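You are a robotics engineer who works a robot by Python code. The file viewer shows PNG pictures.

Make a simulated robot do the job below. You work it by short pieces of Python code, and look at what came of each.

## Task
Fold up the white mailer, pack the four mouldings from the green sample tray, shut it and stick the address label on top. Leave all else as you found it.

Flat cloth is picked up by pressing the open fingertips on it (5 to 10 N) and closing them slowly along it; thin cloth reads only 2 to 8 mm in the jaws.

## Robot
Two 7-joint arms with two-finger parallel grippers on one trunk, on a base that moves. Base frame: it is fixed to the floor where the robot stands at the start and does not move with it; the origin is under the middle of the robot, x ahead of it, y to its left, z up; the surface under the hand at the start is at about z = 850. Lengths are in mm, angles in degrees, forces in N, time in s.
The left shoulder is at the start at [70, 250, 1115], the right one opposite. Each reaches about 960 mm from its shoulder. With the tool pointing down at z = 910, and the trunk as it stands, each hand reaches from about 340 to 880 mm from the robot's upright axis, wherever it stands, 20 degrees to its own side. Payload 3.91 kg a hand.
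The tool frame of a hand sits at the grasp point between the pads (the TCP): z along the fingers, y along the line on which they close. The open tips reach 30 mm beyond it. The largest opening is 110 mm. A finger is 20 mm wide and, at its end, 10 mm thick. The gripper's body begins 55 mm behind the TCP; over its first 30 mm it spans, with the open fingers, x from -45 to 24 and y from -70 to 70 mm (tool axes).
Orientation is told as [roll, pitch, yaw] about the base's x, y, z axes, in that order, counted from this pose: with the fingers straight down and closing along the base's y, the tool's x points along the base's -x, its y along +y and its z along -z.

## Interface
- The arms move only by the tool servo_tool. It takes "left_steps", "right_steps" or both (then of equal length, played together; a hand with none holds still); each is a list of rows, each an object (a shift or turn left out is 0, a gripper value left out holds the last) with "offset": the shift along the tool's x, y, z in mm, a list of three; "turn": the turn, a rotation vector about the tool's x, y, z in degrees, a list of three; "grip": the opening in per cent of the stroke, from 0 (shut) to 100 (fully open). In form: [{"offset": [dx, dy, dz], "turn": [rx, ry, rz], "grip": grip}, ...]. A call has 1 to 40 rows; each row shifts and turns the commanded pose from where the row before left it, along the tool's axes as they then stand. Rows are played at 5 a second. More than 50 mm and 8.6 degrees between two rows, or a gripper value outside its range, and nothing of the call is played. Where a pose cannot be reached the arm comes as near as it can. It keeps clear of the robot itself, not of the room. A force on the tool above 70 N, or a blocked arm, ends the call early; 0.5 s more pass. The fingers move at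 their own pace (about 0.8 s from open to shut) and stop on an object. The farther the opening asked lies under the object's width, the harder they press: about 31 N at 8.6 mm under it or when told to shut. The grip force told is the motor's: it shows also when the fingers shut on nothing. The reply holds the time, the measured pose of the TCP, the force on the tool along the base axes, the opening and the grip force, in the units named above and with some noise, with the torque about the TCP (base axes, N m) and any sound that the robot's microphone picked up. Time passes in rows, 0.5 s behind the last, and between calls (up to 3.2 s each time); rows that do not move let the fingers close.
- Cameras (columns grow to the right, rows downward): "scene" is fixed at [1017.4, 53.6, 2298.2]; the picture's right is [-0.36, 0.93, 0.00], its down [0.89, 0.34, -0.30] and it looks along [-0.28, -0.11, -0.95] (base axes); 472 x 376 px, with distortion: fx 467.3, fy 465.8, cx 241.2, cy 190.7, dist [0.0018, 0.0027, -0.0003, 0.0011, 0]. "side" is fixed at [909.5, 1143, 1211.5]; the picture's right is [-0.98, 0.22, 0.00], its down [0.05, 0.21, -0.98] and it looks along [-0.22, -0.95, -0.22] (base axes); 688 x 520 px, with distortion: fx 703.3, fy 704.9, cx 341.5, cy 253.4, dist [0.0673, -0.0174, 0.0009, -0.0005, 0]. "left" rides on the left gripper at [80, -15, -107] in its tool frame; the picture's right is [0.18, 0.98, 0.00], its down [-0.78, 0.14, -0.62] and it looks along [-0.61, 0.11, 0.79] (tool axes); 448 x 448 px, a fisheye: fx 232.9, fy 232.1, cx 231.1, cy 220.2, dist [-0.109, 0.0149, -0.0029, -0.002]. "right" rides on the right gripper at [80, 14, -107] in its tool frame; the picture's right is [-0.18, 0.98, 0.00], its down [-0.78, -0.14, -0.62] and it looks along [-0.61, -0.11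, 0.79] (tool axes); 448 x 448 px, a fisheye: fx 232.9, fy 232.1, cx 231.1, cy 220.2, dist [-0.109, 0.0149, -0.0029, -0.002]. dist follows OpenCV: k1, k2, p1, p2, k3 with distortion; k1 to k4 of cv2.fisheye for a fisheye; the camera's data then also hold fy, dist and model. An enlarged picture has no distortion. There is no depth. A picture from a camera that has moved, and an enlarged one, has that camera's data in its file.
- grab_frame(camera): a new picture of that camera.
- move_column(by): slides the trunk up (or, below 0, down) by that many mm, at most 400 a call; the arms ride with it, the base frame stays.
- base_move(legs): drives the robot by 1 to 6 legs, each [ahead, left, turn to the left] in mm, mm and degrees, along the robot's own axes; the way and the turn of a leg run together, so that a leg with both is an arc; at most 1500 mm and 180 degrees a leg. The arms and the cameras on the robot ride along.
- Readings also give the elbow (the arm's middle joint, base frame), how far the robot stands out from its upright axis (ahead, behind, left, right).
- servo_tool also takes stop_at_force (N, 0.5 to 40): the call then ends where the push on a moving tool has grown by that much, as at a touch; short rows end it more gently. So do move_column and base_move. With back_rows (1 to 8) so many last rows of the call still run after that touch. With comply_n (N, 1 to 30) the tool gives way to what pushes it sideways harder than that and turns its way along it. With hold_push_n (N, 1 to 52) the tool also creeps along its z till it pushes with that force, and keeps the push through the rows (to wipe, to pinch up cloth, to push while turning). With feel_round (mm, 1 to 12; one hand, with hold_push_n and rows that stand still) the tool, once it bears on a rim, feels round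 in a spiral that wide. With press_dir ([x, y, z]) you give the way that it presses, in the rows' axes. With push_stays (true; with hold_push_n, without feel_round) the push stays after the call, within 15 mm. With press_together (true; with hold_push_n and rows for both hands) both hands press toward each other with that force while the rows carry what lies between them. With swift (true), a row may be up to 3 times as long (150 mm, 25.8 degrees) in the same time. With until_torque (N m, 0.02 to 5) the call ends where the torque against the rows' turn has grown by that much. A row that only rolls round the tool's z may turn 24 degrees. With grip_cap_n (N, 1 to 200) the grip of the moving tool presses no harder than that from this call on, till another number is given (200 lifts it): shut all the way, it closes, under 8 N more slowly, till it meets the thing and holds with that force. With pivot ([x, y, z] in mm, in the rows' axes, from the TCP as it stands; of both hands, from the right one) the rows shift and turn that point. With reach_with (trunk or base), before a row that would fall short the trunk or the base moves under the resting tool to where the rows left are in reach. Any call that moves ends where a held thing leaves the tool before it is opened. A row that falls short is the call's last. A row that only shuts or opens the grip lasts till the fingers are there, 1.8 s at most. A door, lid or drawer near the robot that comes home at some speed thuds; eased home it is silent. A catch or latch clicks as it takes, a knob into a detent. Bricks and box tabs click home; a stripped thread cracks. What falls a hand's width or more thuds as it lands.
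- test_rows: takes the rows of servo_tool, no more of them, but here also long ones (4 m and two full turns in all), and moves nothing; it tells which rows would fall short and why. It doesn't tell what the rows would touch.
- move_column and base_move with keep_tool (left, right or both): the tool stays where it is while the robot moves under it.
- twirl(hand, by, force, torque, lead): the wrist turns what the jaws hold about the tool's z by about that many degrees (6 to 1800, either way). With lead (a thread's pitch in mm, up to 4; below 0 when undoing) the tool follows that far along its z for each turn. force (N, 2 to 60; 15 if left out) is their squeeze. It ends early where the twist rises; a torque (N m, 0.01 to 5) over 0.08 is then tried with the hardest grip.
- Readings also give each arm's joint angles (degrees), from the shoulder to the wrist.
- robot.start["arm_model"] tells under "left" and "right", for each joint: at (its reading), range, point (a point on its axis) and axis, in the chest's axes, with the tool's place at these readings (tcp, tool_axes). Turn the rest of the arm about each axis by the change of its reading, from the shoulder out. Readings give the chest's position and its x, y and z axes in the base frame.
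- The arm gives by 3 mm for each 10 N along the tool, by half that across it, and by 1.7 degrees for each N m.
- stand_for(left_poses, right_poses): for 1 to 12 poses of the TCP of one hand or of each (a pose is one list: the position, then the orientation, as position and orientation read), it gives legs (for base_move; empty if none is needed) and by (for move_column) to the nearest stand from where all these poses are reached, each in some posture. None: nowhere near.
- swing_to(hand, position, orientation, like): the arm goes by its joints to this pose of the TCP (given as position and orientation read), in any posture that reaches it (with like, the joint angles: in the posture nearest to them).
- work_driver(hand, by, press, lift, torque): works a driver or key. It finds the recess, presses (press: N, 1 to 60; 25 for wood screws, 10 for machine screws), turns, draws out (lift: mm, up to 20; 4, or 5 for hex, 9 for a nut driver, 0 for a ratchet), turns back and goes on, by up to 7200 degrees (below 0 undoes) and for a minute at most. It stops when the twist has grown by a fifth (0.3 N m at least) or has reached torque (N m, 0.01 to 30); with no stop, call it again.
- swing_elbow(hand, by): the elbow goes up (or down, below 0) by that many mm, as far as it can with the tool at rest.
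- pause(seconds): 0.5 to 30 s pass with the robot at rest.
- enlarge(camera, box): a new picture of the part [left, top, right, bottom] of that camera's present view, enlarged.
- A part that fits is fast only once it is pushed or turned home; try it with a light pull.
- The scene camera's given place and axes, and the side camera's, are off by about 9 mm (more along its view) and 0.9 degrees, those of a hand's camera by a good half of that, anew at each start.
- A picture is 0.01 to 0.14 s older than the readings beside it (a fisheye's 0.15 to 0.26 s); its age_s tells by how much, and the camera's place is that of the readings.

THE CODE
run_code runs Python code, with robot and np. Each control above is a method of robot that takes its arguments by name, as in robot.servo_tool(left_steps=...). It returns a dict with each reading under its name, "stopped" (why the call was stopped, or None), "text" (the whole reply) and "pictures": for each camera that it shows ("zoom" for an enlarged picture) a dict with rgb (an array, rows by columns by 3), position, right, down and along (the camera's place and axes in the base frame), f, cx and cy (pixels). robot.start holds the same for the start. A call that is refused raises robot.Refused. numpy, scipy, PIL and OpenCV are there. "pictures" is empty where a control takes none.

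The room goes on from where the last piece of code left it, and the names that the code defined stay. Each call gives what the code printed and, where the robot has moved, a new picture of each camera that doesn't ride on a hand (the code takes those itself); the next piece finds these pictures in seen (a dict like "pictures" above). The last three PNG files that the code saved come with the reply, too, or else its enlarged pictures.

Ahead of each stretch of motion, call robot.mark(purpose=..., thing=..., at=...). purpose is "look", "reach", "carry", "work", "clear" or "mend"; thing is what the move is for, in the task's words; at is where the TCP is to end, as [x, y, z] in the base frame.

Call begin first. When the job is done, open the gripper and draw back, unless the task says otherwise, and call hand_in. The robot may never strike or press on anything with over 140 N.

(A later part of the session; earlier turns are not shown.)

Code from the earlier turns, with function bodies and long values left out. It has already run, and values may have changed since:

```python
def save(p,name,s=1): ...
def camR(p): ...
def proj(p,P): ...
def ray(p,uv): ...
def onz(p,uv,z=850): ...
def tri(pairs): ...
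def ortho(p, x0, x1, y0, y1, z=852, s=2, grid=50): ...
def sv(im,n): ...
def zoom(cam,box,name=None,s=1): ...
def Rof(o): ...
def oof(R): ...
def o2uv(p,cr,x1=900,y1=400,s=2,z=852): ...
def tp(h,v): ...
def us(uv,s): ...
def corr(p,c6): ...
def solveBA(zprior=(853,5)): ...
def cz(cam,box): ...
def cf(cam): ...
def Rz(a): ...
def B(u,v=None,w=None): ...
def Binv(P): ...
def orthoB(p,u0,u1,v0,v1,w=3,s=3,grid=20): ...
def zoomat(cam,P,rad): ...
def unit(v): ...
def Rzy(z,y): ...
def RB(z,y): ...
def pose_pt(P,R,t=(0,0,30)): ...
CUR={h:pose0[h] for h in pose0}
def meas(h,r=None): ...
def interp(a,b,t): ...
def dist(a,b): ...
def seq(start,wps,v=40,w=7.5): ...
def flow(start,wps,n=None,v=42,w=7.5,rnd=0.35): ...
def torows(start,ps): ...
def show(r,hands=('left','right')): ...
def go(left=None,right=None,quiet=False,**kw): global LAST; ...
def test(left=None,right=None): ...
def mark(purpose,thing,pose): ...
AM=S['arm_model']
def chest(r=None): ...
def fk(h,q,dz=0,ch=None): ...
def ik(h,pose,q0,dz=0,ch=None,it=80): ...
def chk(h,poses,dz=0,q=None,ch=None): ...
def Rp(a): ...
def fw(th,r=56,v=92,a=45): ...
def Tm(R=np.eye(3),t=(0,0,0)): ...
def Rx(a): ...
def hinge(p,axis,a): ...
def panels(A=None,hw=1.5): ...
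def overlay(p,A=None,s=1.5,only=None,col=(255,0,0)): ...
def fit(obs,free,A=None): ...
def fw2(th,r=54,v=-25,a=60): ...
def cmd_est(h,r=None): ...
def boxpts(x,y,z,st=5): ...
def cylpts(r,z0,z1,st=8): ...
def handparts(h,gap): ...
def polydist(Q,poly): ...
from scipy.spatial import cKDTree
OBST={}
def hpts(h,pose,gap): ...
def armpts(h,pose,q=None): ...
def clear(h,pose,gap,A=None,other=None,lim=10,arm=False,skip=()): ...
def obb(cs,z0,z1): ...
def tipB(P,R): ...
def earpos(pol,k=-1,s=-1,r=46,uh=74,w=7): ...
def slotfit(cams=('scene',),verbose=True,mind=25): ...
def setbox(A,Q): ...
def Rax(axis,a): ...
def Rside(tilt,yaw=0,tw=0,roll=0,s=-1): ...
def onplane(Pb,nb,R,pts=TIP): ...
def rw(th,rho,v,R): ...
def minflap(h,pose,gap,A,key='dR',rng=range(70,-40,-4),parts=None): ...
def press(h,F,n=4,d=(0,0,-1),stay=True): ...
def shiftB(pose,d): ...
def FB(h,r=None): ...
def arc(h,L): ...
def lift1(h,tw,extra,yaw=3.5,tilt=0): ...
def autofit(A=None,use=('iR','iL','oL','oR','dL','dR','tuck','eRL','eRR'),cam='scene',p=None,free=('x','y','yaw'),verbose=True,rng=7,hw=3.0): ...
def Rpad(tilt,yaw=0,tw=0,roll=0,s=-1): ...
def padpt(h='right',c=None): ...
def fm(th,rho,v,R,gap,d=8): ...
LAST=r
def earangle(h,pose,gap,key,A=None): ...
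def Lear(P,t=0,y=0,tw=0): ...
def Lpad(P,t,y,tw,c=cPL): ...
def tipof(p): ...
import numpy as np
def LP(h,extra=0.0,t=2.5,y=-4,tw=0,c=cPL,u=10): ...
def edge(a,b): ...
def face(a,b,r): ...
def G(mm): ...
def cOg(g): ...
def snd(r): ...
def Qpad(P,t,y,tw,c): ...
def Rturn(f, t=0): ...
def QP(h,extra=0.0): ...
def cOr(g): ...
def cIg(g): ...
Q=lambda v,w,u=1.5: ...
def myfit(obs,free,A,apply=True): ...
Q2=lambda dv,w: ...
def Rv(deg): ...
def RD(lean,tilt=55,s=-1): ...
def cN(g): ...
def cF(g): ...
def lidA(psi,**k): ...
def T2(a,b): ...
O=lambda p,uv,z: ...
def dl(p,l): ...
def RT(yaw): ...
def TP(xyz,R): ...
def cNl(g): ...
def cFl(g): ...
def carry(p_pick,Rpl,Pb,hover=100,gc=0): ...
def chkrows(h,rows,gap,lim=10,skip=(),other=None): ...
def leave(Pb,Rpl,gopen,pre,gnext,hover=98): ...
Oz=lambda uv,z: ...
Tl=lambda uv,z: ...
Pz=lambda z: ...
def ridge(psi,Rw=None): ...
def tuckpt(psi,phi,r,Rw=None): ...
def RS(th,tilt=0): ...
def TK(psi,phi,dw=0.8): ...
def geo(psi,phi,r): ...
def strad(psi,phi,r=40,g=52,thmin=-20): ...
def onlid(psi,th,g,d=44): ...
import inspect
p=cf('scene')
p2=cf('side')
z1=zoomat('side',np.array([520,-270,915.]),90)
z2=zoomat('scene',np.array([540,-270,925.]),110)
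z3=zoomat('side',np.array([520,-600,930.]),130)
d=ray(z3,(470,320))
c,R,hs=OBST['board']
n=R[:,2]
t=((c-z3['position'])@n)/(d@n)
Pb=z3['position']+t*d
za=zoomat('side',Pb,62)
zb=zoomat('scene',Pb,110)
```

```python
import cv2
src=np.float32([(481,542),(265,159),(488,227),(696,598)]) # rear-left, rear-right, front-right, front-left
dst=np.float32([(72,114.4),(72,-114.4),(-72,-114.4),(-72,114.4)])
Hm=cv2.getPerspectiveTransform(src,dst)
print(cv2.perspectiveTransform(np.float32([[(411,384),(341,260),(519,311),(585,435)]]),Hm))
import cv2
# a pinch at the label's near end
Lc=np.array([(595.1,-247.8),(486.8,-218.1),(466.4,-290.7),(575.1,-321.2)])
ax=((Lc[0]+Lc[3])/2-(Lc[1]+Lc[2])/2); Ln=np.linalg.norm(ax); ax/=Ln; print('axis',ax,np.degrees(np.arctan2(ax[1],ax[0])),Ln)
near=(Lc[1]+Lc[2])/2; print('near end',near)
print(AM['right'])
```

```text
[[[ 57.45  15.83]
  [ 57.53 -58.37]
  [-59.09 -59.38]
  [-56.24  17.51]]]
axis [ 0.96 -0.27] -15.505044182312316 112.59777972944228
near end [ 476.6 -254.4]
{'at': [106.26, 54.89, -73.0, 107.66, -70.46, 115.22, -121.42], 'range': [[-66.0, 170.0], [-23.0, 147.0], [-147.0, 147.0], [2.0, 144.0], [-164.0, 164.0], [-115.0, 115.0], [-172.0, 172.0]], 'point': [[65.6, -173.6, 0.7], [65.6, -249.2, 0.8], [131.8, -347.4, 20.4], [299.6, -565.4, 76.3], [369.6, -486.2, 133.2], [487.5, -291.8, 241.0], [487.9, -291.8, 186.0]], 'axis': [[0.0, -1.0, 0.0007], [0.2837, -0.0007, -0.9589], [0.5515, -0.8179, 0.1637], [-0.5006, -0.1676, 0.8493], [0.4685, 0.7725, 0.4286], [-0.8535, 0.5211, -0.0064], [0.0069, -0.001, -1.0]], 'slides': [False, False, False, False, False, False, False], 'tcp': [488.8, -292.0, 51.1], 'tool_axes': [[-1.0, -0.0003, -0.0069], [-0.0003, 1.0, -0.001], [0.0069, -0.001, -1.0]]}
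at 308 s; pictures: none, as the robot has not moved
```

```python
ANG=lidA(90,tuck=90)
CUR['right']=meas('right'); CUR['left']=meas('left')
yawL=np.degrees(np.arctan2(ax[1],ax[0])); yb=np.degrees(np.arctan2(*(B(1,0,0)-B(0,0,0))[1::-1])); print(yawL,yb)
def RL(th): return Rz(yawL-yb)@RS(th)
a3=np.r_[ax,0]; N3=np.r_[near,925.7]
for th in (90,80,70):
    print('--- th',th)
    pre=TP(N3-25*a3,RL(th)); pin=TP(N3+20*a3,RL(th))
    via=TP(N3-20*a3+[10,120,70],Rz(-8)@RS(55))
    rows=flow(CUR['right'],[(via,None),(pre,None),(pin,None)])
    test(right=rows)
    chk('right',[r[0] for r in rows[::3]]+[pin])
# table edge
ps=cf('scene')
print([np.round(onz(ps,np.array(uv)/2,850)) for uv in [(135,33),(735,432)]])
```

```text
-15.505044182312316 0.2868591195469629
--- th 90
right hand would fall short: row 7, 8, 9, 10, 11, 12, 13, 14 (row 7: joint 4 at its end (1 is at the shoulder); short by 8.0 mm and 2.0 degrees; another posture of the arm reaches the last pose; with reach_with the robot looks for a place from which the rows are in reach)
[  96.    8. -102.  105.  -91.   78.    7.] err 0 0 margin 31 elbowB [ -59. -370.  404.] wristB [-76.  -8. 326.]
[ 103.   13. -109.  127. -109.   81.   29.] err 0 0 margin 17 elbowB [ -71. -409.  449.] wristB [-175.  -77.  322.]
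[ 113.   10. -123.  144. -128.   90.   57.] err 11 2 margin 0 elbowB [ -86. -385.  510.] wristB [-266. -144.  295.]
[ 112.  -11. -147.  144. -138.  109.   93.] err 60 10 margin 0 elbowB [ -88. -246.  499.] wristB [-297. -176.  202.]
[  94.  -23. -147.  144. -123.  115.  125.] err 107 30 margin 0 elbowB [ -91. -168.  376.] wristB [-390. -162.  158.]
[  95.  -23. -147.  144. -128.  115.  126.] err 162 37 margin 0 elbowB [ -91. -168.  379.] wristB [-388. -161.  158.]
[  95.  -23. -147.  144. -128.  115.  126.] err 162 37 margin 0 elbowB [ -91. -168.  379.] wristB [-388. -161.  158.]
--- th 80
right hand would fall short: row 7, 8, 9, 10, 11, 12 (row 7: joint 4 at its end (1 is at the shoulder); short by 18.0 mm and 4.0 degrees; another posture of the arm reaches the last pose; with reach_with the robot looks for a place from which the rows are in reach)
[  96.    8. -102.  105.  -91.   78.    7.] err 0 0 margin 31 elbowB [ -59. -370.  404.] wristB [-76.  -8. 326.]
[ 103.   14. -109.  128. -110.   81.   30.] err 0 0 margin 16 elbowB [ -72. -410.  452.] wristB [-181.  -80.  321.]
[ 114.    8. -125.  144. -129.   92.   60.] err 22 3 margin 0 elbowB [ -87. -377.  517.] wristB [-266. -145.  290.]
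[ 105.  -10. -147.  144. -141.  115.   96.] err 65 10 margin 0 elbowB [ -73. -257.  455.] wristB [-314. -179.  185.]
[  97.  -19. -147.  144. -136.  115.  118.] err 153 29 margin 0 elbowB [ -81. -194.  395.] wristB [-369. -166.  163.]
[  98.  -12. -147.  144. -144.  115.  110.] err 151 29 margin 0 elbowB [ -68. -238.  402.] wristB [-347. -174.  167.]
--- th 70
right hand would fall short: row 7, 8, 9, 10, 11, 12 (row 7: joint 4 at its end (1 is at the shoulder); short by 15.0 mm and 3.0 degrees; the last pose is in reach with the trunk moved by 50.0 mm; with reach_with the robot looks for a place from which the rows are in reach)
[  96.    8. -102.  105.  -91.   78.    7.] err 0 0 margin 31 elbowB [ -59. -370.  404.] wristB [-76.  -8. 326.]
[ 103.   14. -109.  127. -110.   81.   30.] err 0 0 margin 17 elbowB [ -72. -410.  451.] wristB [-179.  -79.  321.]
[ 113.    9. -125.  144. -129.   91.   59.] err 19 3 margin 0 elbowB [ -87. -380.  515.] wristB [-266. -145.  291.]
[ 108.   -4. -147.  144. -143.  113.   90.] err 68 11 margin 0 elbowB [ -71. -297.  472.] wristB [-292. -189.  195.]
[  96.   12. -147.  144. -164.  115.   81.] err 92 15 margin 0 elbowB [ -63. -406.  389.] wristB [-297. -222.  168.]
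[  96.   18. -147.  144. -164.  115.   75.] err 65 11 margin 0 elbowB [ -73. -446.  389.] wristB [-286. -237.  170.]
[array([ 172., -923.,  850.]), array([513., 315., 850.])]
at 308 s; pictures: scene, side
```

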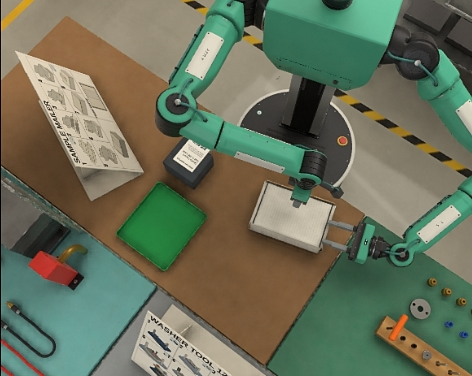

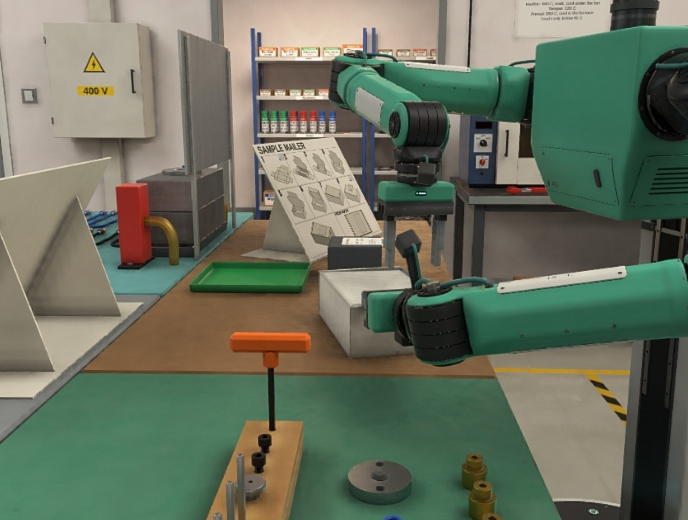

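```python
print([ (uv,np.round(onz(ps,np.array(uv),0))) for uv in [(240,0),(300,0),(400,0),(385,18),(410,40),(471,90),(200,0),(471,0)]])
ch0=np.array(LAST['chest position'],float)
place=tipB((-57+20,-21,92),RS(82)); pin=TP(N3+20*a3,RL(90)); pre=TP(N3-25*a3,RL(90))
def tolist(ps_):
    return [round(float(x),1) for x in ps_[0]]+[round(float(x),1) for x in ori(ps_[1])] if 'ori' in globals() else None
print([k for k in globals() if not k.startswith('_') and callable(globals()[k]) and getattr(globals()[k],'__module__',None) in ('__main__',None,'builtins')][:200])
for dx,dz in ((-120,0),(-160,0),(-200,0),(-240,0),(-120,80),(-160,80)):
    print('--- dx',dx,'dz',dz)
    ch=ch0+[dx,0,dz]
    st=(CUR['right'][0]+[dx,0,dz],CUR['right'][1])
    rows=flow(st,[(TP(N3-50*a3+[0,90,60],Rz(-10)@RS(60)),None),(pre,None),(pin,None),(TP(N3+0*a3+[0,0,50],RL(85)),None),(tipB((-40,-21,130),RS(82)),None),(place,None),(tipB((-100,-21,100),RS(82)),None)])
    q=LAST['right_joint angles']; rg=np.array(AM['right']['range']); out=[]
    for r in rows:
        q,e,pts=ik('right',r[0],q,0,ch,it=50); out.append('%.0f/%.0f'%(e[0],np.minimum(q-rg[:,0],rg[:,1]-q).min()))
    print(' '.join(out)); print(np.round(q))
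```

```text
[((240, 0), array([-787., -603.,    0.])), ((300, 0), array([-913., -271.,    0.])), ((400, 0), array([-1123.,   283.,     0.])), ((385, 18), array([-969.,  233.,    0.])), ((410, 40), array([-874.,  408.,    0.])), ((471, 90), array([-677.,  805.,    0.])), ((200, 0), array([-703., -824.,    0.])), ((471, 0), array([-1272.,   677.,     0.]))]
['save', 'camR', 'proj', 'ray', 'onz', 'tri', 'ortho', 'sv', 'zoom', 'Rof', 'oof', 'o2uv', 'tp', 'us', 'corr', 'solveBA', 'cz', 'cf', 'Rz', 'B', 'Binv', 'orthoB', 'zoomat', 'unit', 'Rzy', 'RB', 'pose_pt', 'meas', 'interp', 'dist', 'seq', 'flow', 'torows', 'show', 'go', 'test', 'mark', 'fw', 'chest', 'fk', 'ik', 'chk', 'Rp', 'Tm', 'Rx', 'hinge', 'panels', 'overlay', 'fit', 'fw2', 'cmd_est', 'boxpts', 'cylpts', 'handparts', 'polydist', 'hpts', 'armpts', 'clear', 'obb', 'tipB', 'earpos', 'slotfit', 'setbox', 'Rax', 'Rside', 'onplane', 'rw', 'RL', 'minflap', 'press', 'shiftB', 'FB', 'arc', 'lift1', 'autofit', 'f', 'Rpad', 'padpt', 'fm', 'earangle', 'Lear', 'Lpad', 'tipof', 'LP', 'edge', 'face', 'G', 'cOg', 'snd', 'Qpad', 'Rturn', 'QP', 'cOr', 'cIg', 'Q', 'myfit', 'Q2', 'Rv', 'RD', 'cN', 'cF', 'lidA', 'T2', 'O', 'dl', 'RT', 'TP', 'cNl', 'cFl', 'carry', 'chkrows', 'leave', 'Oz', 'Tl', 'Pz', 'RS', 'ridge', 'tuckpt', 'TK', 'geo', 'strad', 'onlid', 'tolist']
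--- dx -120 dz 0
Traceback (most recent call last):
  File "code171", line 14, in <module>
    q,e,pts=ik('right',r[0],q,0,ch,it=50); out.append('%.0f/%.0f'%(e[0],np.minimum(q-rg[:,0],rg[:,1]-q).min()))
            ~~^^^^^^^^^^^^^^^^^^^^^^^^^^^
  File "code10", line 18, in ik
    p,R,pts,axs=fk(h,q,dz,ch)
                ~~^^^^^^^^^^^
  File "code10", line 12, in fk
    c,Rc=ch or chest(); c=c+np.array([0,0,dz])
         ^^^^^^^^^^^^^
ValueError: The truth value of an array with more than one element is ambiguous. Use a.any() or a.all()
at 308 s; pictures: none, as the robot has not moved
```

```python
cc,Rc=chest()
for dx,dy,dz in ((-120,0,0),(-160,0,0),(-200,0,0),(-240,0,0),(-160,0,80),(-200,0,-80),(-240,0,-80)):
    print('--- dx',dx,dy,'dz',dz)
    ch=(cc+[dx,dy,dz],Rc)
    st=(CUR['right'][0]+[dx,dy,max(dz,0)],CUR['right'][1])
    rows=flow(st,[(TP(N3-50*a3+[0,90,60],Rz(-10)@RS(60)),None),(pre,None),(pin,None),(TP(N3+0*a3+[0,0,50],RL(85)),None),(tipB((-40,-21,130),RS(82)),None),(place,None),(tipB((-100,-21,100),RS(82)),None)])
    q=LAST['right_joint angles']; rg=np.array(AM['right']['range']); out=[]
    for r in rows:
        q,e,pts=ik('right',r[0],q,0,ch,it=50); out.append('%.0f/%.0f'%(e[0],np.minimum(q-rg[:,0],rg[:,1]-q).min()))
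    print(' '.join(out)); print(np.round(q))
def pl(p): return [round(float(x),1) for x in list(p[0])+list(oof(p[1]))]
r=robot.stand_for(right_poses=[pl(pre),pl(pin),pl(place)],left_poses=[pl(tipB((20,-21,78),Rside(30,s=1)))])
print(r['text'])
```

```text
--- dx -120 0 dz 0
0/31 0/33 0/27 0/21 0/15 0/10 0/5 0/1 2/0 3/0 22/0 62/0 102/0 87/0 71/0 52/0 34/0 18/0 12/0 4/0 0/2 0/5 0/8 0/6 0/6 0/7 0/7
[ 102.  -16. -139.  111. -154.  104.   60.]
--- dx -160 0 dz 0
0/31 0/33 0/29 0/23 0/18 0/13 0/9 0/6 0/4 0/3 13/0 39/0 71/0 67/0 55/0 40/0 28/0 15/0 5/0 1/0 0/2 0/5 0/5 0/4 0/4 0/6 0/7
[ 101.  -14. -140.  107. -157.   99.   57.]
--- dx -200 0 dz 0
0/31 0/33 0/30 0/25 0/20 0/16 0/13 0/11 0/8 0/1 9/0 33/0 56/0 57/0 46/0 33/0 24/0 14/0 5/0 0/1 0/2 0/3 0/3 0/2 0/2 0/4 0/4
[ 101.  -11. -140.  102. -160.   94.   55.]
--- dx -240 0 dz 0
0/31 0/34 0/32 0/27 0/23 0/20 0/17 0/16 0/7 1/0 6/0 27/0 48/0 49/0 39/0 27/0 20/0 13/0 6/0 1/0 0/0 0/1 0/2 0/1 0/0 0/2 0/2
[ 100.  -10. -140.   96. -162.   88.   52.]
--- dx -160 0 dz 80
0/31 0/33 0/29 0/24 0/19 0/15 0/12 0/10 0/3 8/0 32/0 53/0 76/0 71/0 65/0 55/0 43/0 32/0 22/0 12/0 4/0 0/0 0/0 0/0 0/0 0/0 0/1
[  90.  -15. -144.   98. -163.  100.   58.]
--- dx -200 0 dz -80
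0/31 0/34 0/30 0/25 0/20 0/15 0/11 0/8 0/6 0/5 0/0 14/0 40/0 43/0 28/0 14/0 7/0 0/0 0/2 0/5 0/6 0/7 0/8 0/7 0/7 0/9 0/10
[ 111.   -9. -135.  108. -154.   92.   52.]
--- dx -240 0 dz -80
0/31 0/34 0/31 0/27 0/23 0/19 0/16 0/13 0/12 0/7 3/0 10/0 33/0 35/0 22/0 11/0 5/0 3/0 0/0 0/2 0/4 0/5 0/6 0/5 0/5 0/6 0/7
[ 109.   -7. -135.  103. -157.   87.   48.]
legs: []
by: 0.0
at 308 s; pictures: scene, side
```

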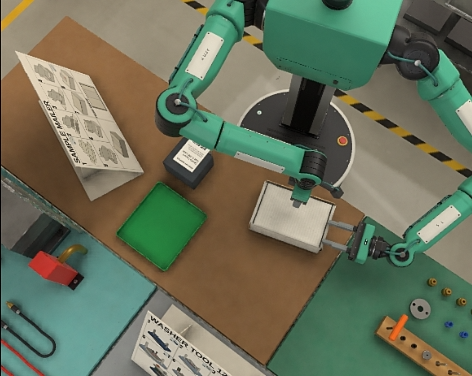

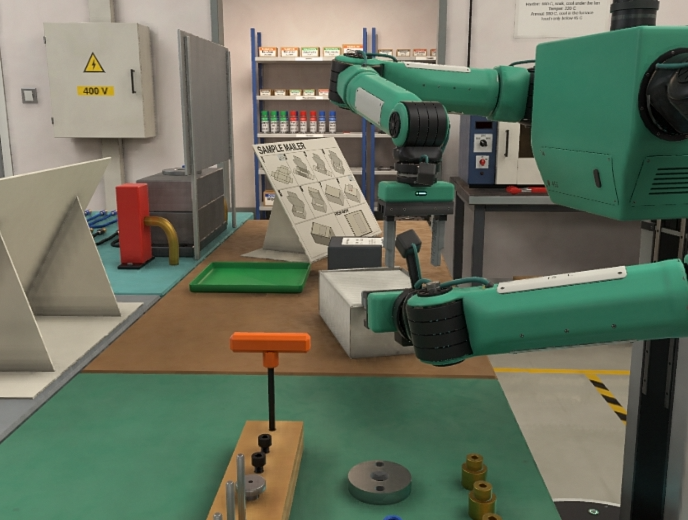

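```python
rg=np.array(AM['right']['range']); rng=np.random.default_rng(0)
def mg(q,h='right'):
    r_=np.array(AM[h]['range']); return np.minimum(q-r_[:,0],r_[:,1]-q).min()
def sols(h,pose,ch,n=40):
    r_=np.array(AM[h]['range']); S=[]
    for i in range(n):
        q0=r_[:,0]+(r_[:,1]-r_[:,0])*(0.1+0.8*rng.random(7))
        q,e,pts=ik(h,pose,q0,0,ch,it=80)
        if e[0]<1.5 and e[1]<1: S.append((mg(q,h),q,pts))
    S.sort(key=lambda s:-s[0]); return S
for dx in (0,-100,-160):
    ch=(cc+[dx,0,0],Rc)
    for nm,p_ in (('pre',pre),('place',place)):
        S=sols('right',p_,ch,30)
        print('dx',dx,nm,len(S))
        shown=[]
        for m,q,pts in S:
            if all(np.abs(q-s).max()>25 for s in shown):
                shown.append(q); print('   m%.0f'%m,np.round(q),'elbow',np.round(pts[3]))
            if len(shown)>=4: break
```

```text
dx 0 pre 9
   m5 [-37.  29. -31. 139.  94.  57.  -4.] elbow [ -39. -433.  922.]
   m5 [161. 135. 129. 139.  99.  79.  -1.] elbow [  74. -520.  936.]
   m5 [ -51.  -18.   -4.  139. -136.   -5. -148.] elbow [-122. -120.  961.]
   m1 [-51. -22.  -2. 139.  -3.   3.  78.] elbow [-117. -100.  966.]
dx 0 place 17
   m23 [  4.   0. -60. 116. 116.  69. -34.] elbow [ 198. -231.  819.]
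   m18 [ -4.  -5. -53. 116. -68. -60. 142.] elbow [ 143. -194.  820.]
   m2 [ 100.  -21. -139.  116. -150.  112.   65.] elbow [ 524.  -90. 1265.]
dx -100 pre 23
   m12 [-31. -10.  -6. 132. -59. -17. 136.] elbow [-125. -174.  869.]
   m12 [-25.  15. -20. 132. 110.  43. -20.] elbow [ -88. -347.  858.]
   m12 [ -4.  43. -50. 132. 115.  76.  -5.] elbow [  54. -509.  914.]
   m4 [  42.   51. -101.  132.  -53. -106. -168.] elbow [ 232. -548. 1017.]
dx -100 place 23
   m21 [ 14.  -2. -53. 106. 125.  64. -33.] elbow [ 167. -219.  832.]
   m16 [  7.  -7. -46. 106. -59. -56. 141.] elbow [ 124. -182.  827.]
   m11 [  86.   -0. -125.  106.    3. -104. -144.] elbow [ 457. -228. 1176.]
   m6 [ 100.  -14. -140.  106. -158.   99.   57.] elbow [ 441. -139. 1270.]
dx -160 pre 14
   m17 [ -6.  32. -35. 127. 118.  62. -13.] elbow [ -18. -448.  871.]
   m16 [-20.  -7.  -6. 127. -54. -23. 132.] elbow [-119. -196.  838.]
   m10 [  54.   49. -107.  127.  -43. -104. -162.] elbow [ 220. -537. 1051.]
dx -160 place 17
   m21 [  86.    1. -124.   98.    2.  -94. -146.] elbow [ 398. -240. 1178.]
   m20 [ 20.  -3. -49.  98. 129.  61. -32.] elbow [ 148. -212.  847.]
   m14 [ 14.  -9. -42.  98. -55. -54. 142.] elbow [ 110. -175.  839.]
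   m3 [  99.  -11. -140.   98. -161.   91.   53.] elbow [ 387. -161. 1264.]
at 308 s; pictures: none, as the robot has not moved
```

```python
q0=np.array(LAST['right_joint angles'],float)
def RLf(th,flip): 
    R=RL(th); return R@np.diag([-1.,-1,1]) if flip else R
ch=(cc+[-150,0,0],Rc)
for flip in (False,True):
    tgt=TP(N3-70*a3+[0,0,0],RLf(90,flip))
    S=sols('right',tgt,ch,60); shown=[]
    print('flip',flip)
    for m,q,pts in S:
        if m<5 or not all(np.abs(q-s).max()>20 for s in shown): continue
        shown.append(q)
        P=np.array([fk('right',q0+(q-q0)*t,0,ch)[0] for t in np.linspace(0,1,11)])
        a,b=P[0],P[-1]; d=unit(b-a); dev=np.linalg.norm(np.cross(P-a,d),axis=1).max()
        print('  m%.0f'%m,np.round(q),'elbow',np.round(pts[3]),'dq max %.0f'%np.abs(q-q0).max(),'dev %.0f minz %.0f maxx %.0f'%(dev,P[:,2].min(),P[:,0].max()))
```

```text
flip False
  m12 [-28.   0. -13. 132. -69. -29. 150.] elbow [-160. -245.  854.] dq max 145 dev 208 minz 926 maxx 436
  m12 [-22.  18. -24. 132. 109.  48. -19.] elbow [-116. -361.  854.] dq max 198 dev 299 minz 926 maxx 409
  m12 [ -7.  37. -45. 132. 113.  72.  -9.] elbow [ -14. -479.  891.] dq max 202 dev 272 minz 926 maxx 402
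flip True
  m12 [  2.  43. -54. 132. -64. -80.  -5.] elbow [  29. -507.  913.] dq max 158 dev 95 minz 926 maxx 432
  m12 [-17.  26. -31. 132. -69. -58. -15.] elbow [ -81. -414.  864.] dq max 136 dev 132 minz 926 maxx 432
  m12 [-27.   5. -16. 132. -70. -34. -27.] elbow [-152. -277.  851.] dq max 122 dev 193 minz 926 maxx 435
  m12 [-29.  -8.  -9. 132. 115.  21. 142.] elbow [-167. -191.  862.] dq max 203 dev 351 minz 926 maxx 443
  m8 [-30. -15.  -5. 132. -56. -15. -50.] elbow [-168. -144.  872.] dq max 126 dev 270 minz 926 maxx 438
at 308 s; pictures: none, as the robot has not moved
```

```python
CUR['left']=meas('left'); CUR['right']=meas('right')
up=(CUR['left'][0]+np.array([0,15,60.]),Rside(68,s=1))
rows=flow(CUR['left'],[(up,None)],n=4)
chkrows('left',rows,50,lim=6)
mark('clear','white mailer',up)
r=go(left=rows)
robot.mark(purpose='reach',thing='address label',at=[round(float(x),1) for x in TP(N3+20*a3,RL(90))[0]])
r=robot.base_move(legs=[[-150,0,0]]); LAST=r; print(r['text'])
CUR['left']=meas('left'); CUR['right']=meas('right')
```

```text
t 309.1 stopped: None
left tcp [ 631.2  240.2 1000.1] ori [-0.7, 67.9, 89.8] tipB [ 18.73 124.41 139.01] F [0.5, 0.5, -0.7] T [-0.03, 0.02, 0.01] gap 50.3 gf 0.2
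   j [53.2, 65.4, -64.4, 102.3, -39.5, 55.9, -81.3] elbow [310.7, 603.8, 1116.1]
  >> left joints allow a turn about the tool's z of: [100.0, -290.0]
time: 310.9
left_position: [479.5, 241.8, 1001.6]
left_orientation: [-1.0, 68.0, 89.6]
left_contact_force: [0.5, 0.3, 0.9]
left_wrist_torque: [0.03, 0.03, -0.01]
left_finger_gap: 50.3
left_gripper_force: 0.0
left_joint angles: [53.1, 65.5, -64.4, 102.3, -39.3, 55.9, -81.4]
left_elbow: [162.4, 605.8, 1113.8]
right_position: [402.1, 88.8, 984.7]
right_orientation: [1.3, -0.2, -89.8]
right_contact_force: [-0.1, -0.9, -0.8]
right_wrist_torque: [0.0, 0.01, 0.04]
right_finger_gap: 65.8
right_gripper_force: 0.0
right_joint angles: [95.4, 6.5, -101.5, 102.3, -88.5, 78.4, 5.1]
right_elbow: [406.4, -275.6, 1249.7]
trunk travel left (down, up): [-652.0, 288.0]
robot x, y, heading: [-63.5, -1.3, 0.0]
stands out: [596.0, 290.0, 688.0, 339.0]
chest position: [-58.7, 2.0, 1216.7]
chest axes: [[1.0, 0.0001, -0.0025], [-0.0001, 1.0, -0.0017], [0.0025, 0.0017, 1.0]]
at 311 s; pictures: scene, side
```

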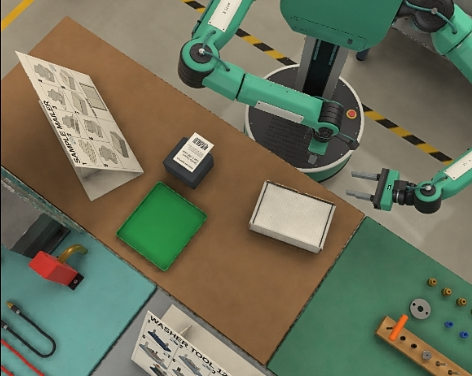

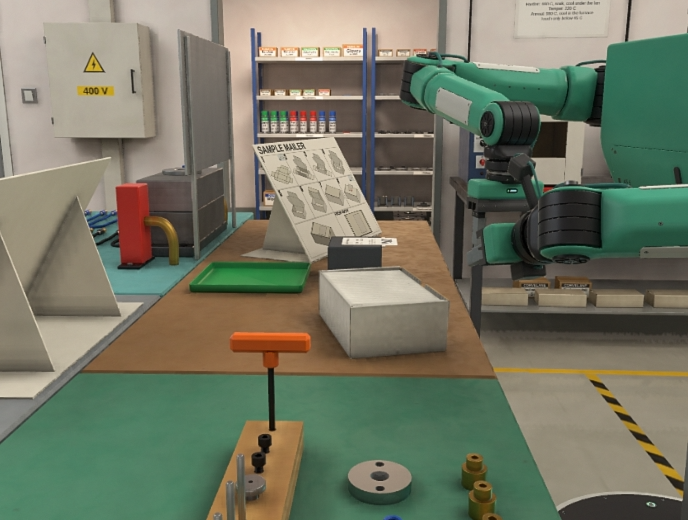

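```python
z1=zoomat('side',np.array([510,-265,922.]),70); save(z1,'z1.png',1.5)
z2=zoomat('scene',np.array([525,-268,925.]),95); save(z2,'z2.png',2)
z4=zoomat('scene',B(0,0,76),170); 
im=overlay(z4,ANG,2); sv(im,'z4.png')
for p_,s in ((z1,1.5),(z2,2)):
    print(np.round((proj(p_,np.c_[Lc,[925.7]*4])+0.5)*s))
cc,Rc=chest(); ch=(cc,Rc); q0=np.array(LAST['right_joint angles'],float)
tgt=TP(N3-55*a3,RLf(90,True))
qT,e,pts=ik('right',tgt,np.array([2,43,-54,132,-64,-80,-5.]),0,ch,it=80); print(np.round(qT),e,np.round(pts[3]))
for t in np.linspace(0,1,13):
    p_,R_,pts,axs=fk('right',q0+(qT-q0)*t,0,ch)
    print('%.2f'%t,np.round(p_),'dir',np.round(R_[:,2],2),'elbow',np.round(pts[3]),'wrist',np.round(pts[5]),clear('right',(p_,R_),66,ANG,lim=15))
```

```text
[[-57. 416.]
 [781. 422.]
 [767. 316.]
 [-34. 310.]]
[[428. 717.]
 [769. 293.]
 [474.  90.]
 [126. 507.]]
[ -7.  35. -41. 130. -65. -68. -10.] (np.float64(3.228085657724633e-13), np.float64(1.5753079204895362e-14)) [ -18. -468.  885.]
0.00 [399.  89. 987.] dir [ 0.03 -0.   -1.  ] elbow [ 405. -273. 1252.] wrist [ 394.   90. 1177.] 
0.08 [354. 134. 974.] dir [-0.16  0.29 -0.94] elbow [ 405. -289. 1194.] wrist [ 385.   78. 1153.] 
0.17 [320. 170. 984.] dir [-0.3   0.56 -0.78] elbow [ 395. -306. 1138.] wrist [ 377.   64. 1131.] 
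0.25 [ 303.  194. 1009.] dir [-0.35  0.77 -0.53] elbow [ 377. -323. 1084.] wrist [ 369.   47. 1109.] 
0.33 [ 304.  202. 1039.] dir [-0.3   0.92 -0.25] elbow [ 350. -339. 1034.] wrist [ 362.   27. 1087.] 
0.42 [ 323.  193. 1066.] dir [-0.16  0.99  0.01] elbow [ 317. -356.  989.] wrist [ 352.    5. 1064.] 
0.50 [ 353.  166. 1083.] dir [0.06 0.97 0.22] elbow [ 277. -373.  950.] wrist [ 341.  -19. 1040.] 
0.58 [ 388.  122. 1084.] dir [0.32 0.88 0.36] elbow [ 232. -389.  919.] wrist [ 327.  -45. 1017.] 
0.67 [ 419.   64. 1070.] dir [0.57 0.72 0.4 ] elbow [ 184. -405.  895.] wrist [310. -72. 994.] 
0.75 [ 439.   -4. 1042.] dir [0.78 0.5  0.37] elbow [ 133. -422.  880.] wrist [290. -99. 972.] 
0.83 [ 443.  -79. 1005.] dir [0.93 0.25 0.27] elbow [  81. -437.  873.] wrist [ 267. -127.  953.] 
0.92 [ 428. -156.  964.] dir [ 0.99 -0.01  0.14] elbow [  30. -453.  875.] wrist [ 240. -154.  937.] 
1.00 [ 395. -232.  926.] dir [ 0.96 -0.27  0.  ] elbow [ -18. -468.  885.] wrist [ 212. -181.  926.]
at 311 s; pictures: z1.png, z2.png, z4.png
```

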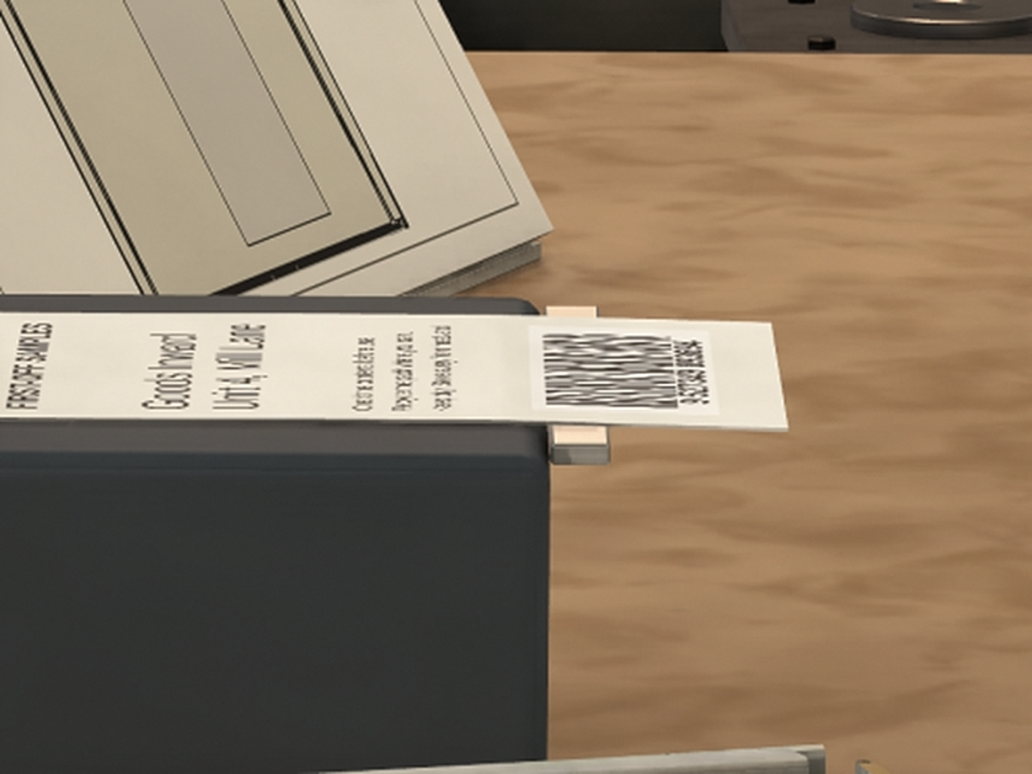

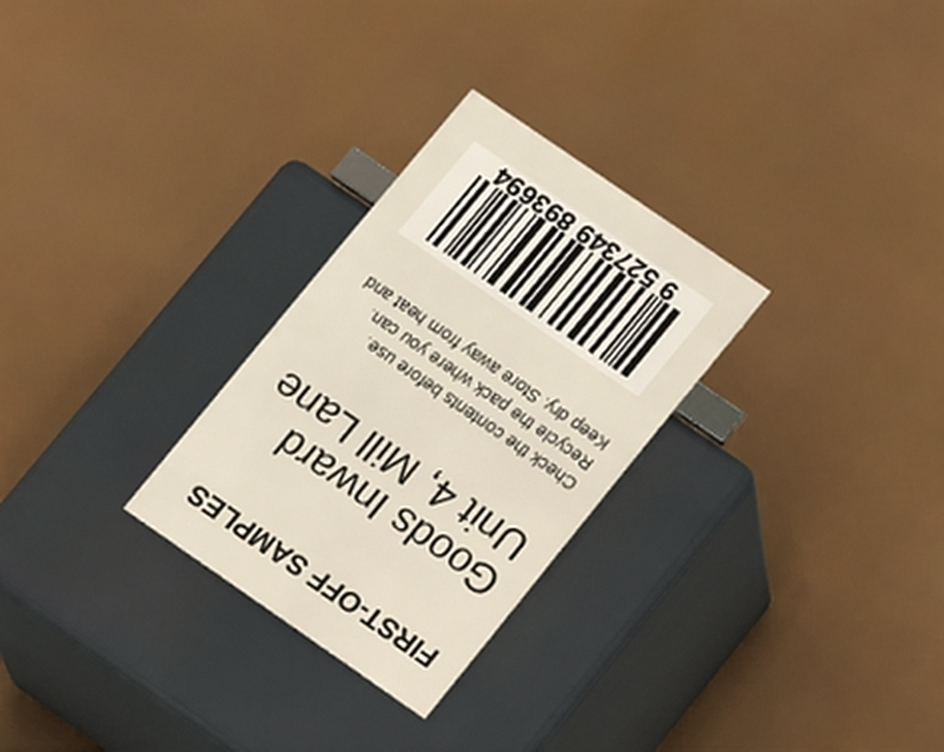

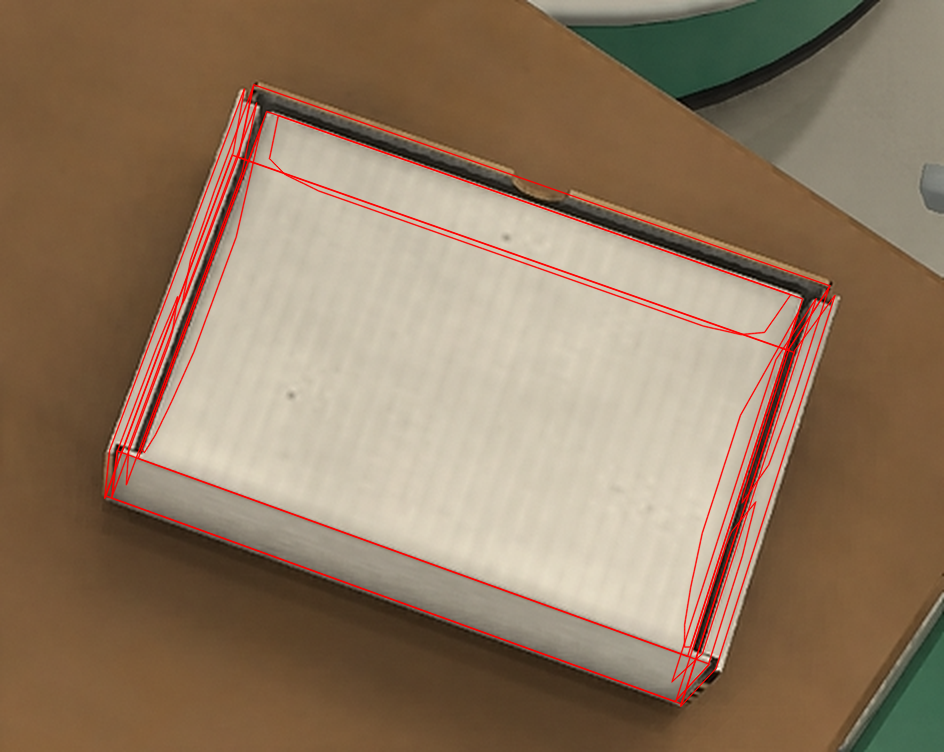

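```python
cN_l,res=tri([(z1,us((788,429),1.5)),(z2,us((770,293),2))]); print(cN_l,res)
cN_r,res=tri([(z1,us((772,322),1.5)),(z2,us((473,89),2))]); print(cN_r,res)
pl_l,res=tri([(z1,us((610,445),1.5)),(z2,us((747,413),2))]); print('plate',pl_l,res)
pl_r,res=tri([(z1,us((596,307),1.5)),(z2,us((355,147),2))]); print('plate',pl_r,res)
E=(cN_l+cN_r)/2; print('end',E,'overhang',((pl_l+pl_r)/2-E)@a3)
for qq in ([2,43,-54,132,-64,-80,-5.],[15,50,-70,132,-60,-92,0.]):
    qT,e,pts=ik('right',tgt,np.array(qq),0,ch,it=15); print(np.round(qT),np.round(e,1),np.round(pts[3]))
    HL=cKDTree(np.vstack(list(hpts('left',CUR['left'],50).values())))
    o=[]
    for t in np.linspace(0,1,13):
        p_,R_,pts,axs=fk('right',q0+(qT-q0)*t,0,ch)
        o.append(HL.query(np.vstack(list(hpts('right',(p_,R_),66).values())))[0].min())
    print(np.round(o))
```

```text
[ 486.1  -217.94  924.56] [np.float64(0.3063746534559924), np.float64(0.30637465345601617)]
[ 465.77 -290.89  924.67] [np.float64(0.23321000078378995), np.float64(0.23321000078380547)]
plate [ 512.22 -212.7   924.69] [np.float64(0.11343489787971817), np.float64(0.11343489787972234)]
plate [ 486.24 -308.47  924.52] [np.float64(0.06685131403097476), np.float64(0.06685131403081825)]
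end [ 475.94 -254.42  924.62] overhang 24.095757936714254
[  2.  42. -52. 130. -63. -77.  -5.] [0. 0.] [  30. -503.  911.]
[ 89.  79.  73.  77.  83.  76.  67.  77. 125. 196. 274. 334. 398.]
[ 14.  47. -66. 130. -59. -87.  -0.] [0. 0.] [  84. -528.  943.]
[ 89.  83.  76.  78.  78.  67.  57.  77. 130. 200. 278. 335. 398.]
at 311 s; pictures: none, as the robot has not moved
```

```python
RP=RLf(90,True)
E=np.array([476.0,-254.4,924.8])
tgt=TP(E-50*a3,RP)
qT,e,pts=ik('right',tgt,np.array([2,43,-54,132,-64,-80,-5.]),0,ch,it=15); print(np.round(qT))
mark('reach','address label',TP(E+17*a3,RP))
try:
    r=robot.swing_to(hand='right',position=[round(float(x),1) for x in tgt[0]],orientation=[round(float(x),2) for x in oof(RP)],like=[round(float(x),1) for x in qT]); LAST=r
    print(r['text'])
    CUR['right']=meas('right'); print(dist(CUR['right'],tgt))
    pr=cf('right'); save(pr,'r.png',2)
    z1=zoomat('side',np.array([470,-255,922.]),110); save(z1,'z1.png',1.5)
    z2=zoomat('scene',np.array([480,-255,925.]),130); save(z2,'z2.png',2)
except robot.Refused as ex: print('refused',ex)
```

```text
[  2.  42. -52. 129. -62. -77.  -5.]
time: 315.7
left_position: [480.8, 241.7, 1001.8]
left_orientation: [-0.6, 67.9, 89.9]
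left_contact_force: [-0.2, 0.8, 0.3]
left_wrist_torque: [0.03, 0.01, -0.04]
left_finger_gap: 50.3
left_gripper_force: 0.1
left_joint angles: [53.1, 65.3, -64.4, 101.9, -39.2, 56.1, -81.6]
left_elbow: [161.5, 603.9, 1114.6]
right_position: [399.0, -232.9, 925.1]
right_orientation: [-90.0, 0.0, 74.6]
right_contact_force: [-0.7, -0.7, -0.1]
right_wrist_torque: [0.0, 0.01, 0.03]
right_finger_gap: 65.8
right_gripper_force: 0.0
right_joint angles: [0.2, 40.8, -49.9, 130.1, -63.4, -75.7, -6.2]
right_elbow: [22.7, -501.9, 901.8]
trunk travel left (down, up): [-652.0, 288.0]
robot x, y, heading: [-63.3, -1.3, 0.0]
stands out: [598.0, 290.0, 686.0, 583.0]
chest position: [-57.9, 0.9, 1216.3]
chest axes: [[1.0, -0.0001, -0.0025], [0.0001, 1.0, -0.0006], [0.0025, 0.0006, 1.0]]
(np.float64(0.3329721179294078), np.float64(0.10504418230987184))
at 316 s; pictures: scene, side, r.png, z1.png, z2.png
```

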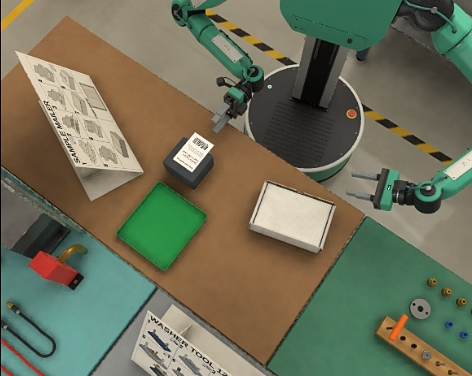

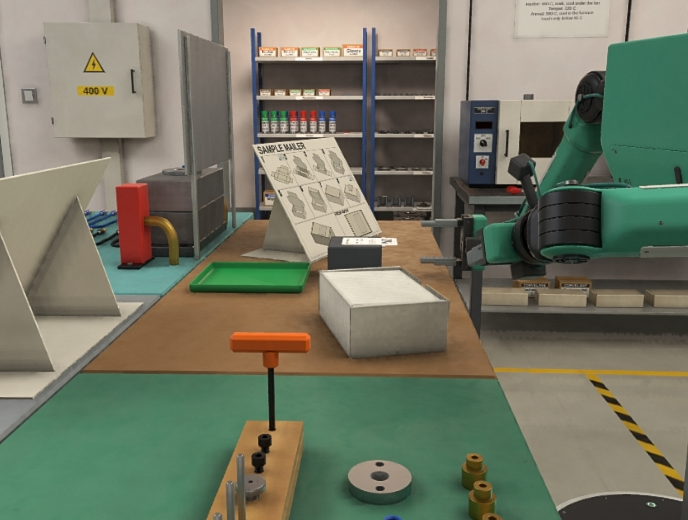

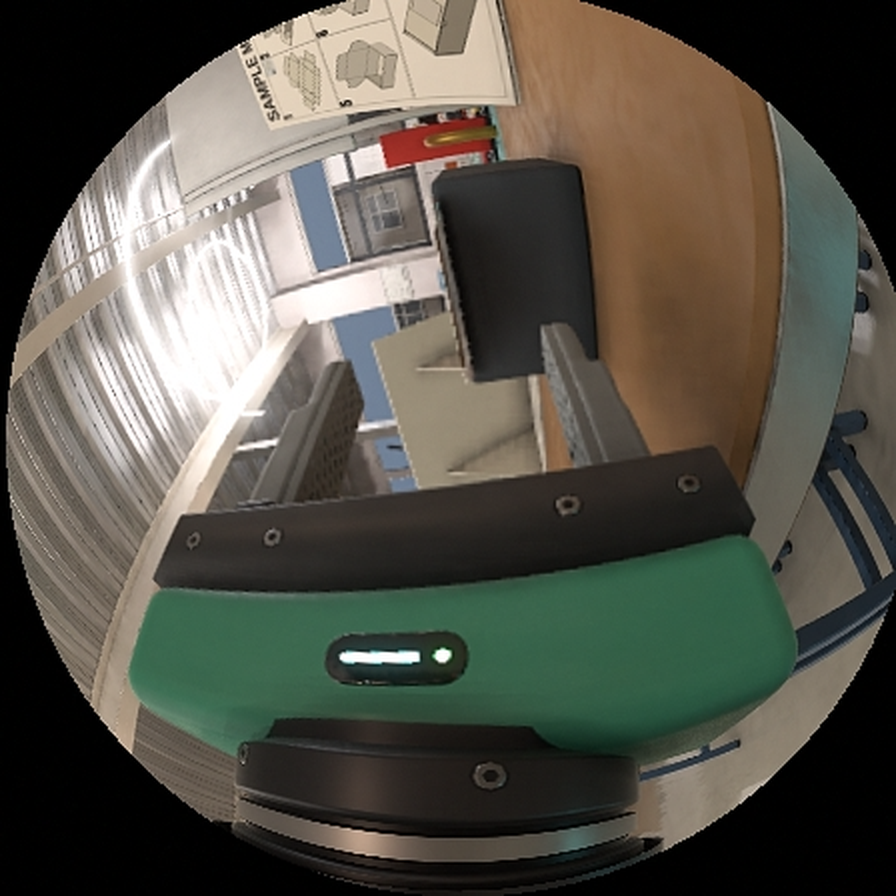

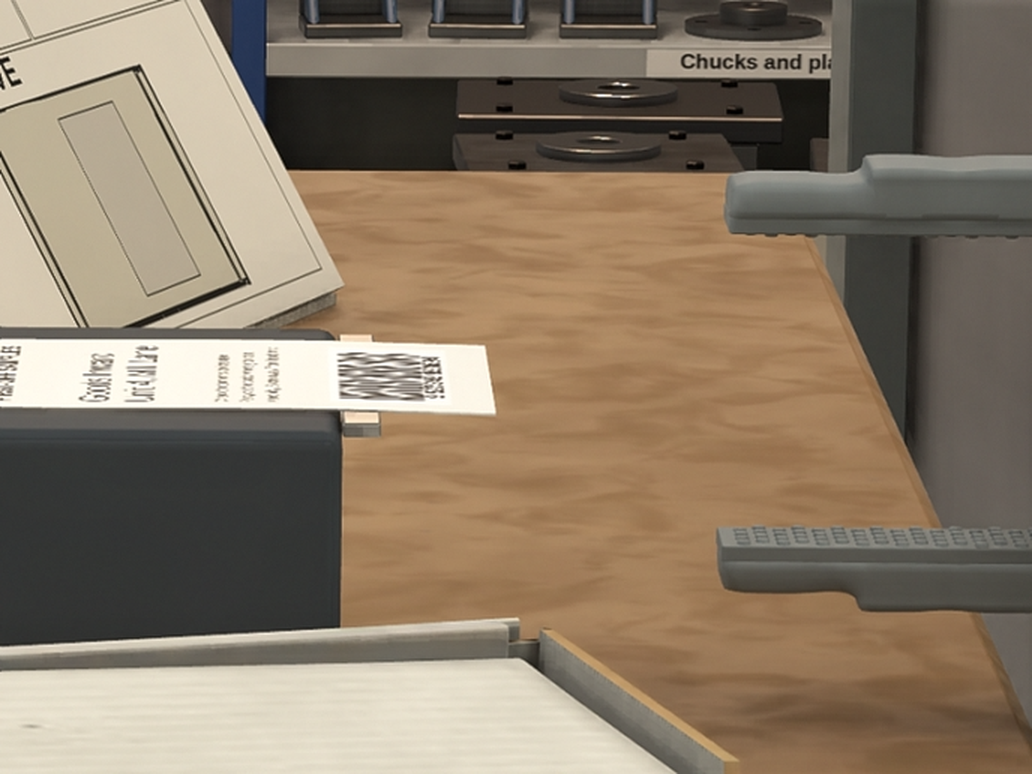

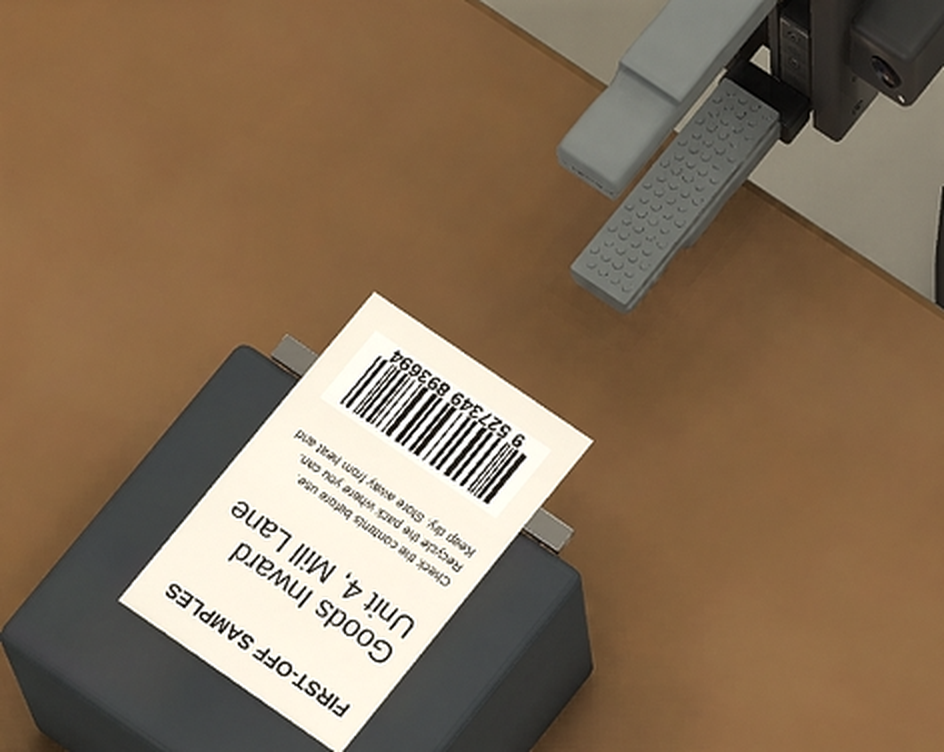

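```python
a_,res=tri([(z1,us((719,546),1.5)),(z2,us((627,305),2))]); b_,res2=tri([(z1,us((717,528),1.5)),(z2,us((571,267),2))])
seen_=(a_+b_)/2; p_,R_=CUR['right']; mod=p_+R_@np.array([0,32.9*np.sign(-R_[2,1]),30])
print(np.round(seen_,1),np.round(mod,1),res,res2,'offset',np.round(seen_-mod,1))
off=seen_-mod
assert np.linalg.norm(off)<4
pin=TP(E+17*a3-off,RP)
rows=flow(CUR['right'],[(pin,G(16))],n=5)
test(right=rows)
r=go(right=rows)
r=go(right=[(pin,0)],grip_cap_n=20)
z1=zoomat('side',np.array([500,-262,922.]),110); save(z1,'z1.png',1.5)
z2=zoomat('scene',np.array([510,-262,925.]),110); save(z2,'z2.png',2)
```

```text
[ 428.5 -240.9  890.8] [ 427.9 -240.9  892.2] [np.float64(0.36661408388625516), np.float64(0.3666140838863978)] [np.float64(0.07264050972714979), np.float64(0.07264050972692068)] offset [ 0.5  0.  -1.4]
every row is in reach
t 317.2 stopped: None
right tcp [ 463.7 -251.   925.6] ori [-90.0, 0.1, 74.6] tipB [-122.48 -346.26   75.8 ] F [0.5, -0.1, -0.2] T [0.02, -0.01, -0.01] gap 15.8 gf 0.1
   j [6.7, 40.6, -46.4, 123.9, -55.9, -70.9, -6.0] elbow [55.9, -501.6, 907.3]
  >> right joints allow a turn about the tool's z of: [220.0, -220.0]
t 317.9 stopped: None
right tcp [ 462.8 -251.   925.7] ori [-89.9, 0.3, 74.2] tipB [-123.44 -346.46   75.85] F [0.2, -1.4, 0.1] T [0.02, 0.0, -0.11] gap 0.0 gf 31.1
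   j [6.9, 40.2, -46.3, 123.9, -55.8, -71.3, -6.5] elbow [59.8, -496.7, 903.6]
  >> right joints allow a turn about the tool's z of: [220.0, -220.0]
at 318 s; pictures: scene, side, z1.png, z2.png
```

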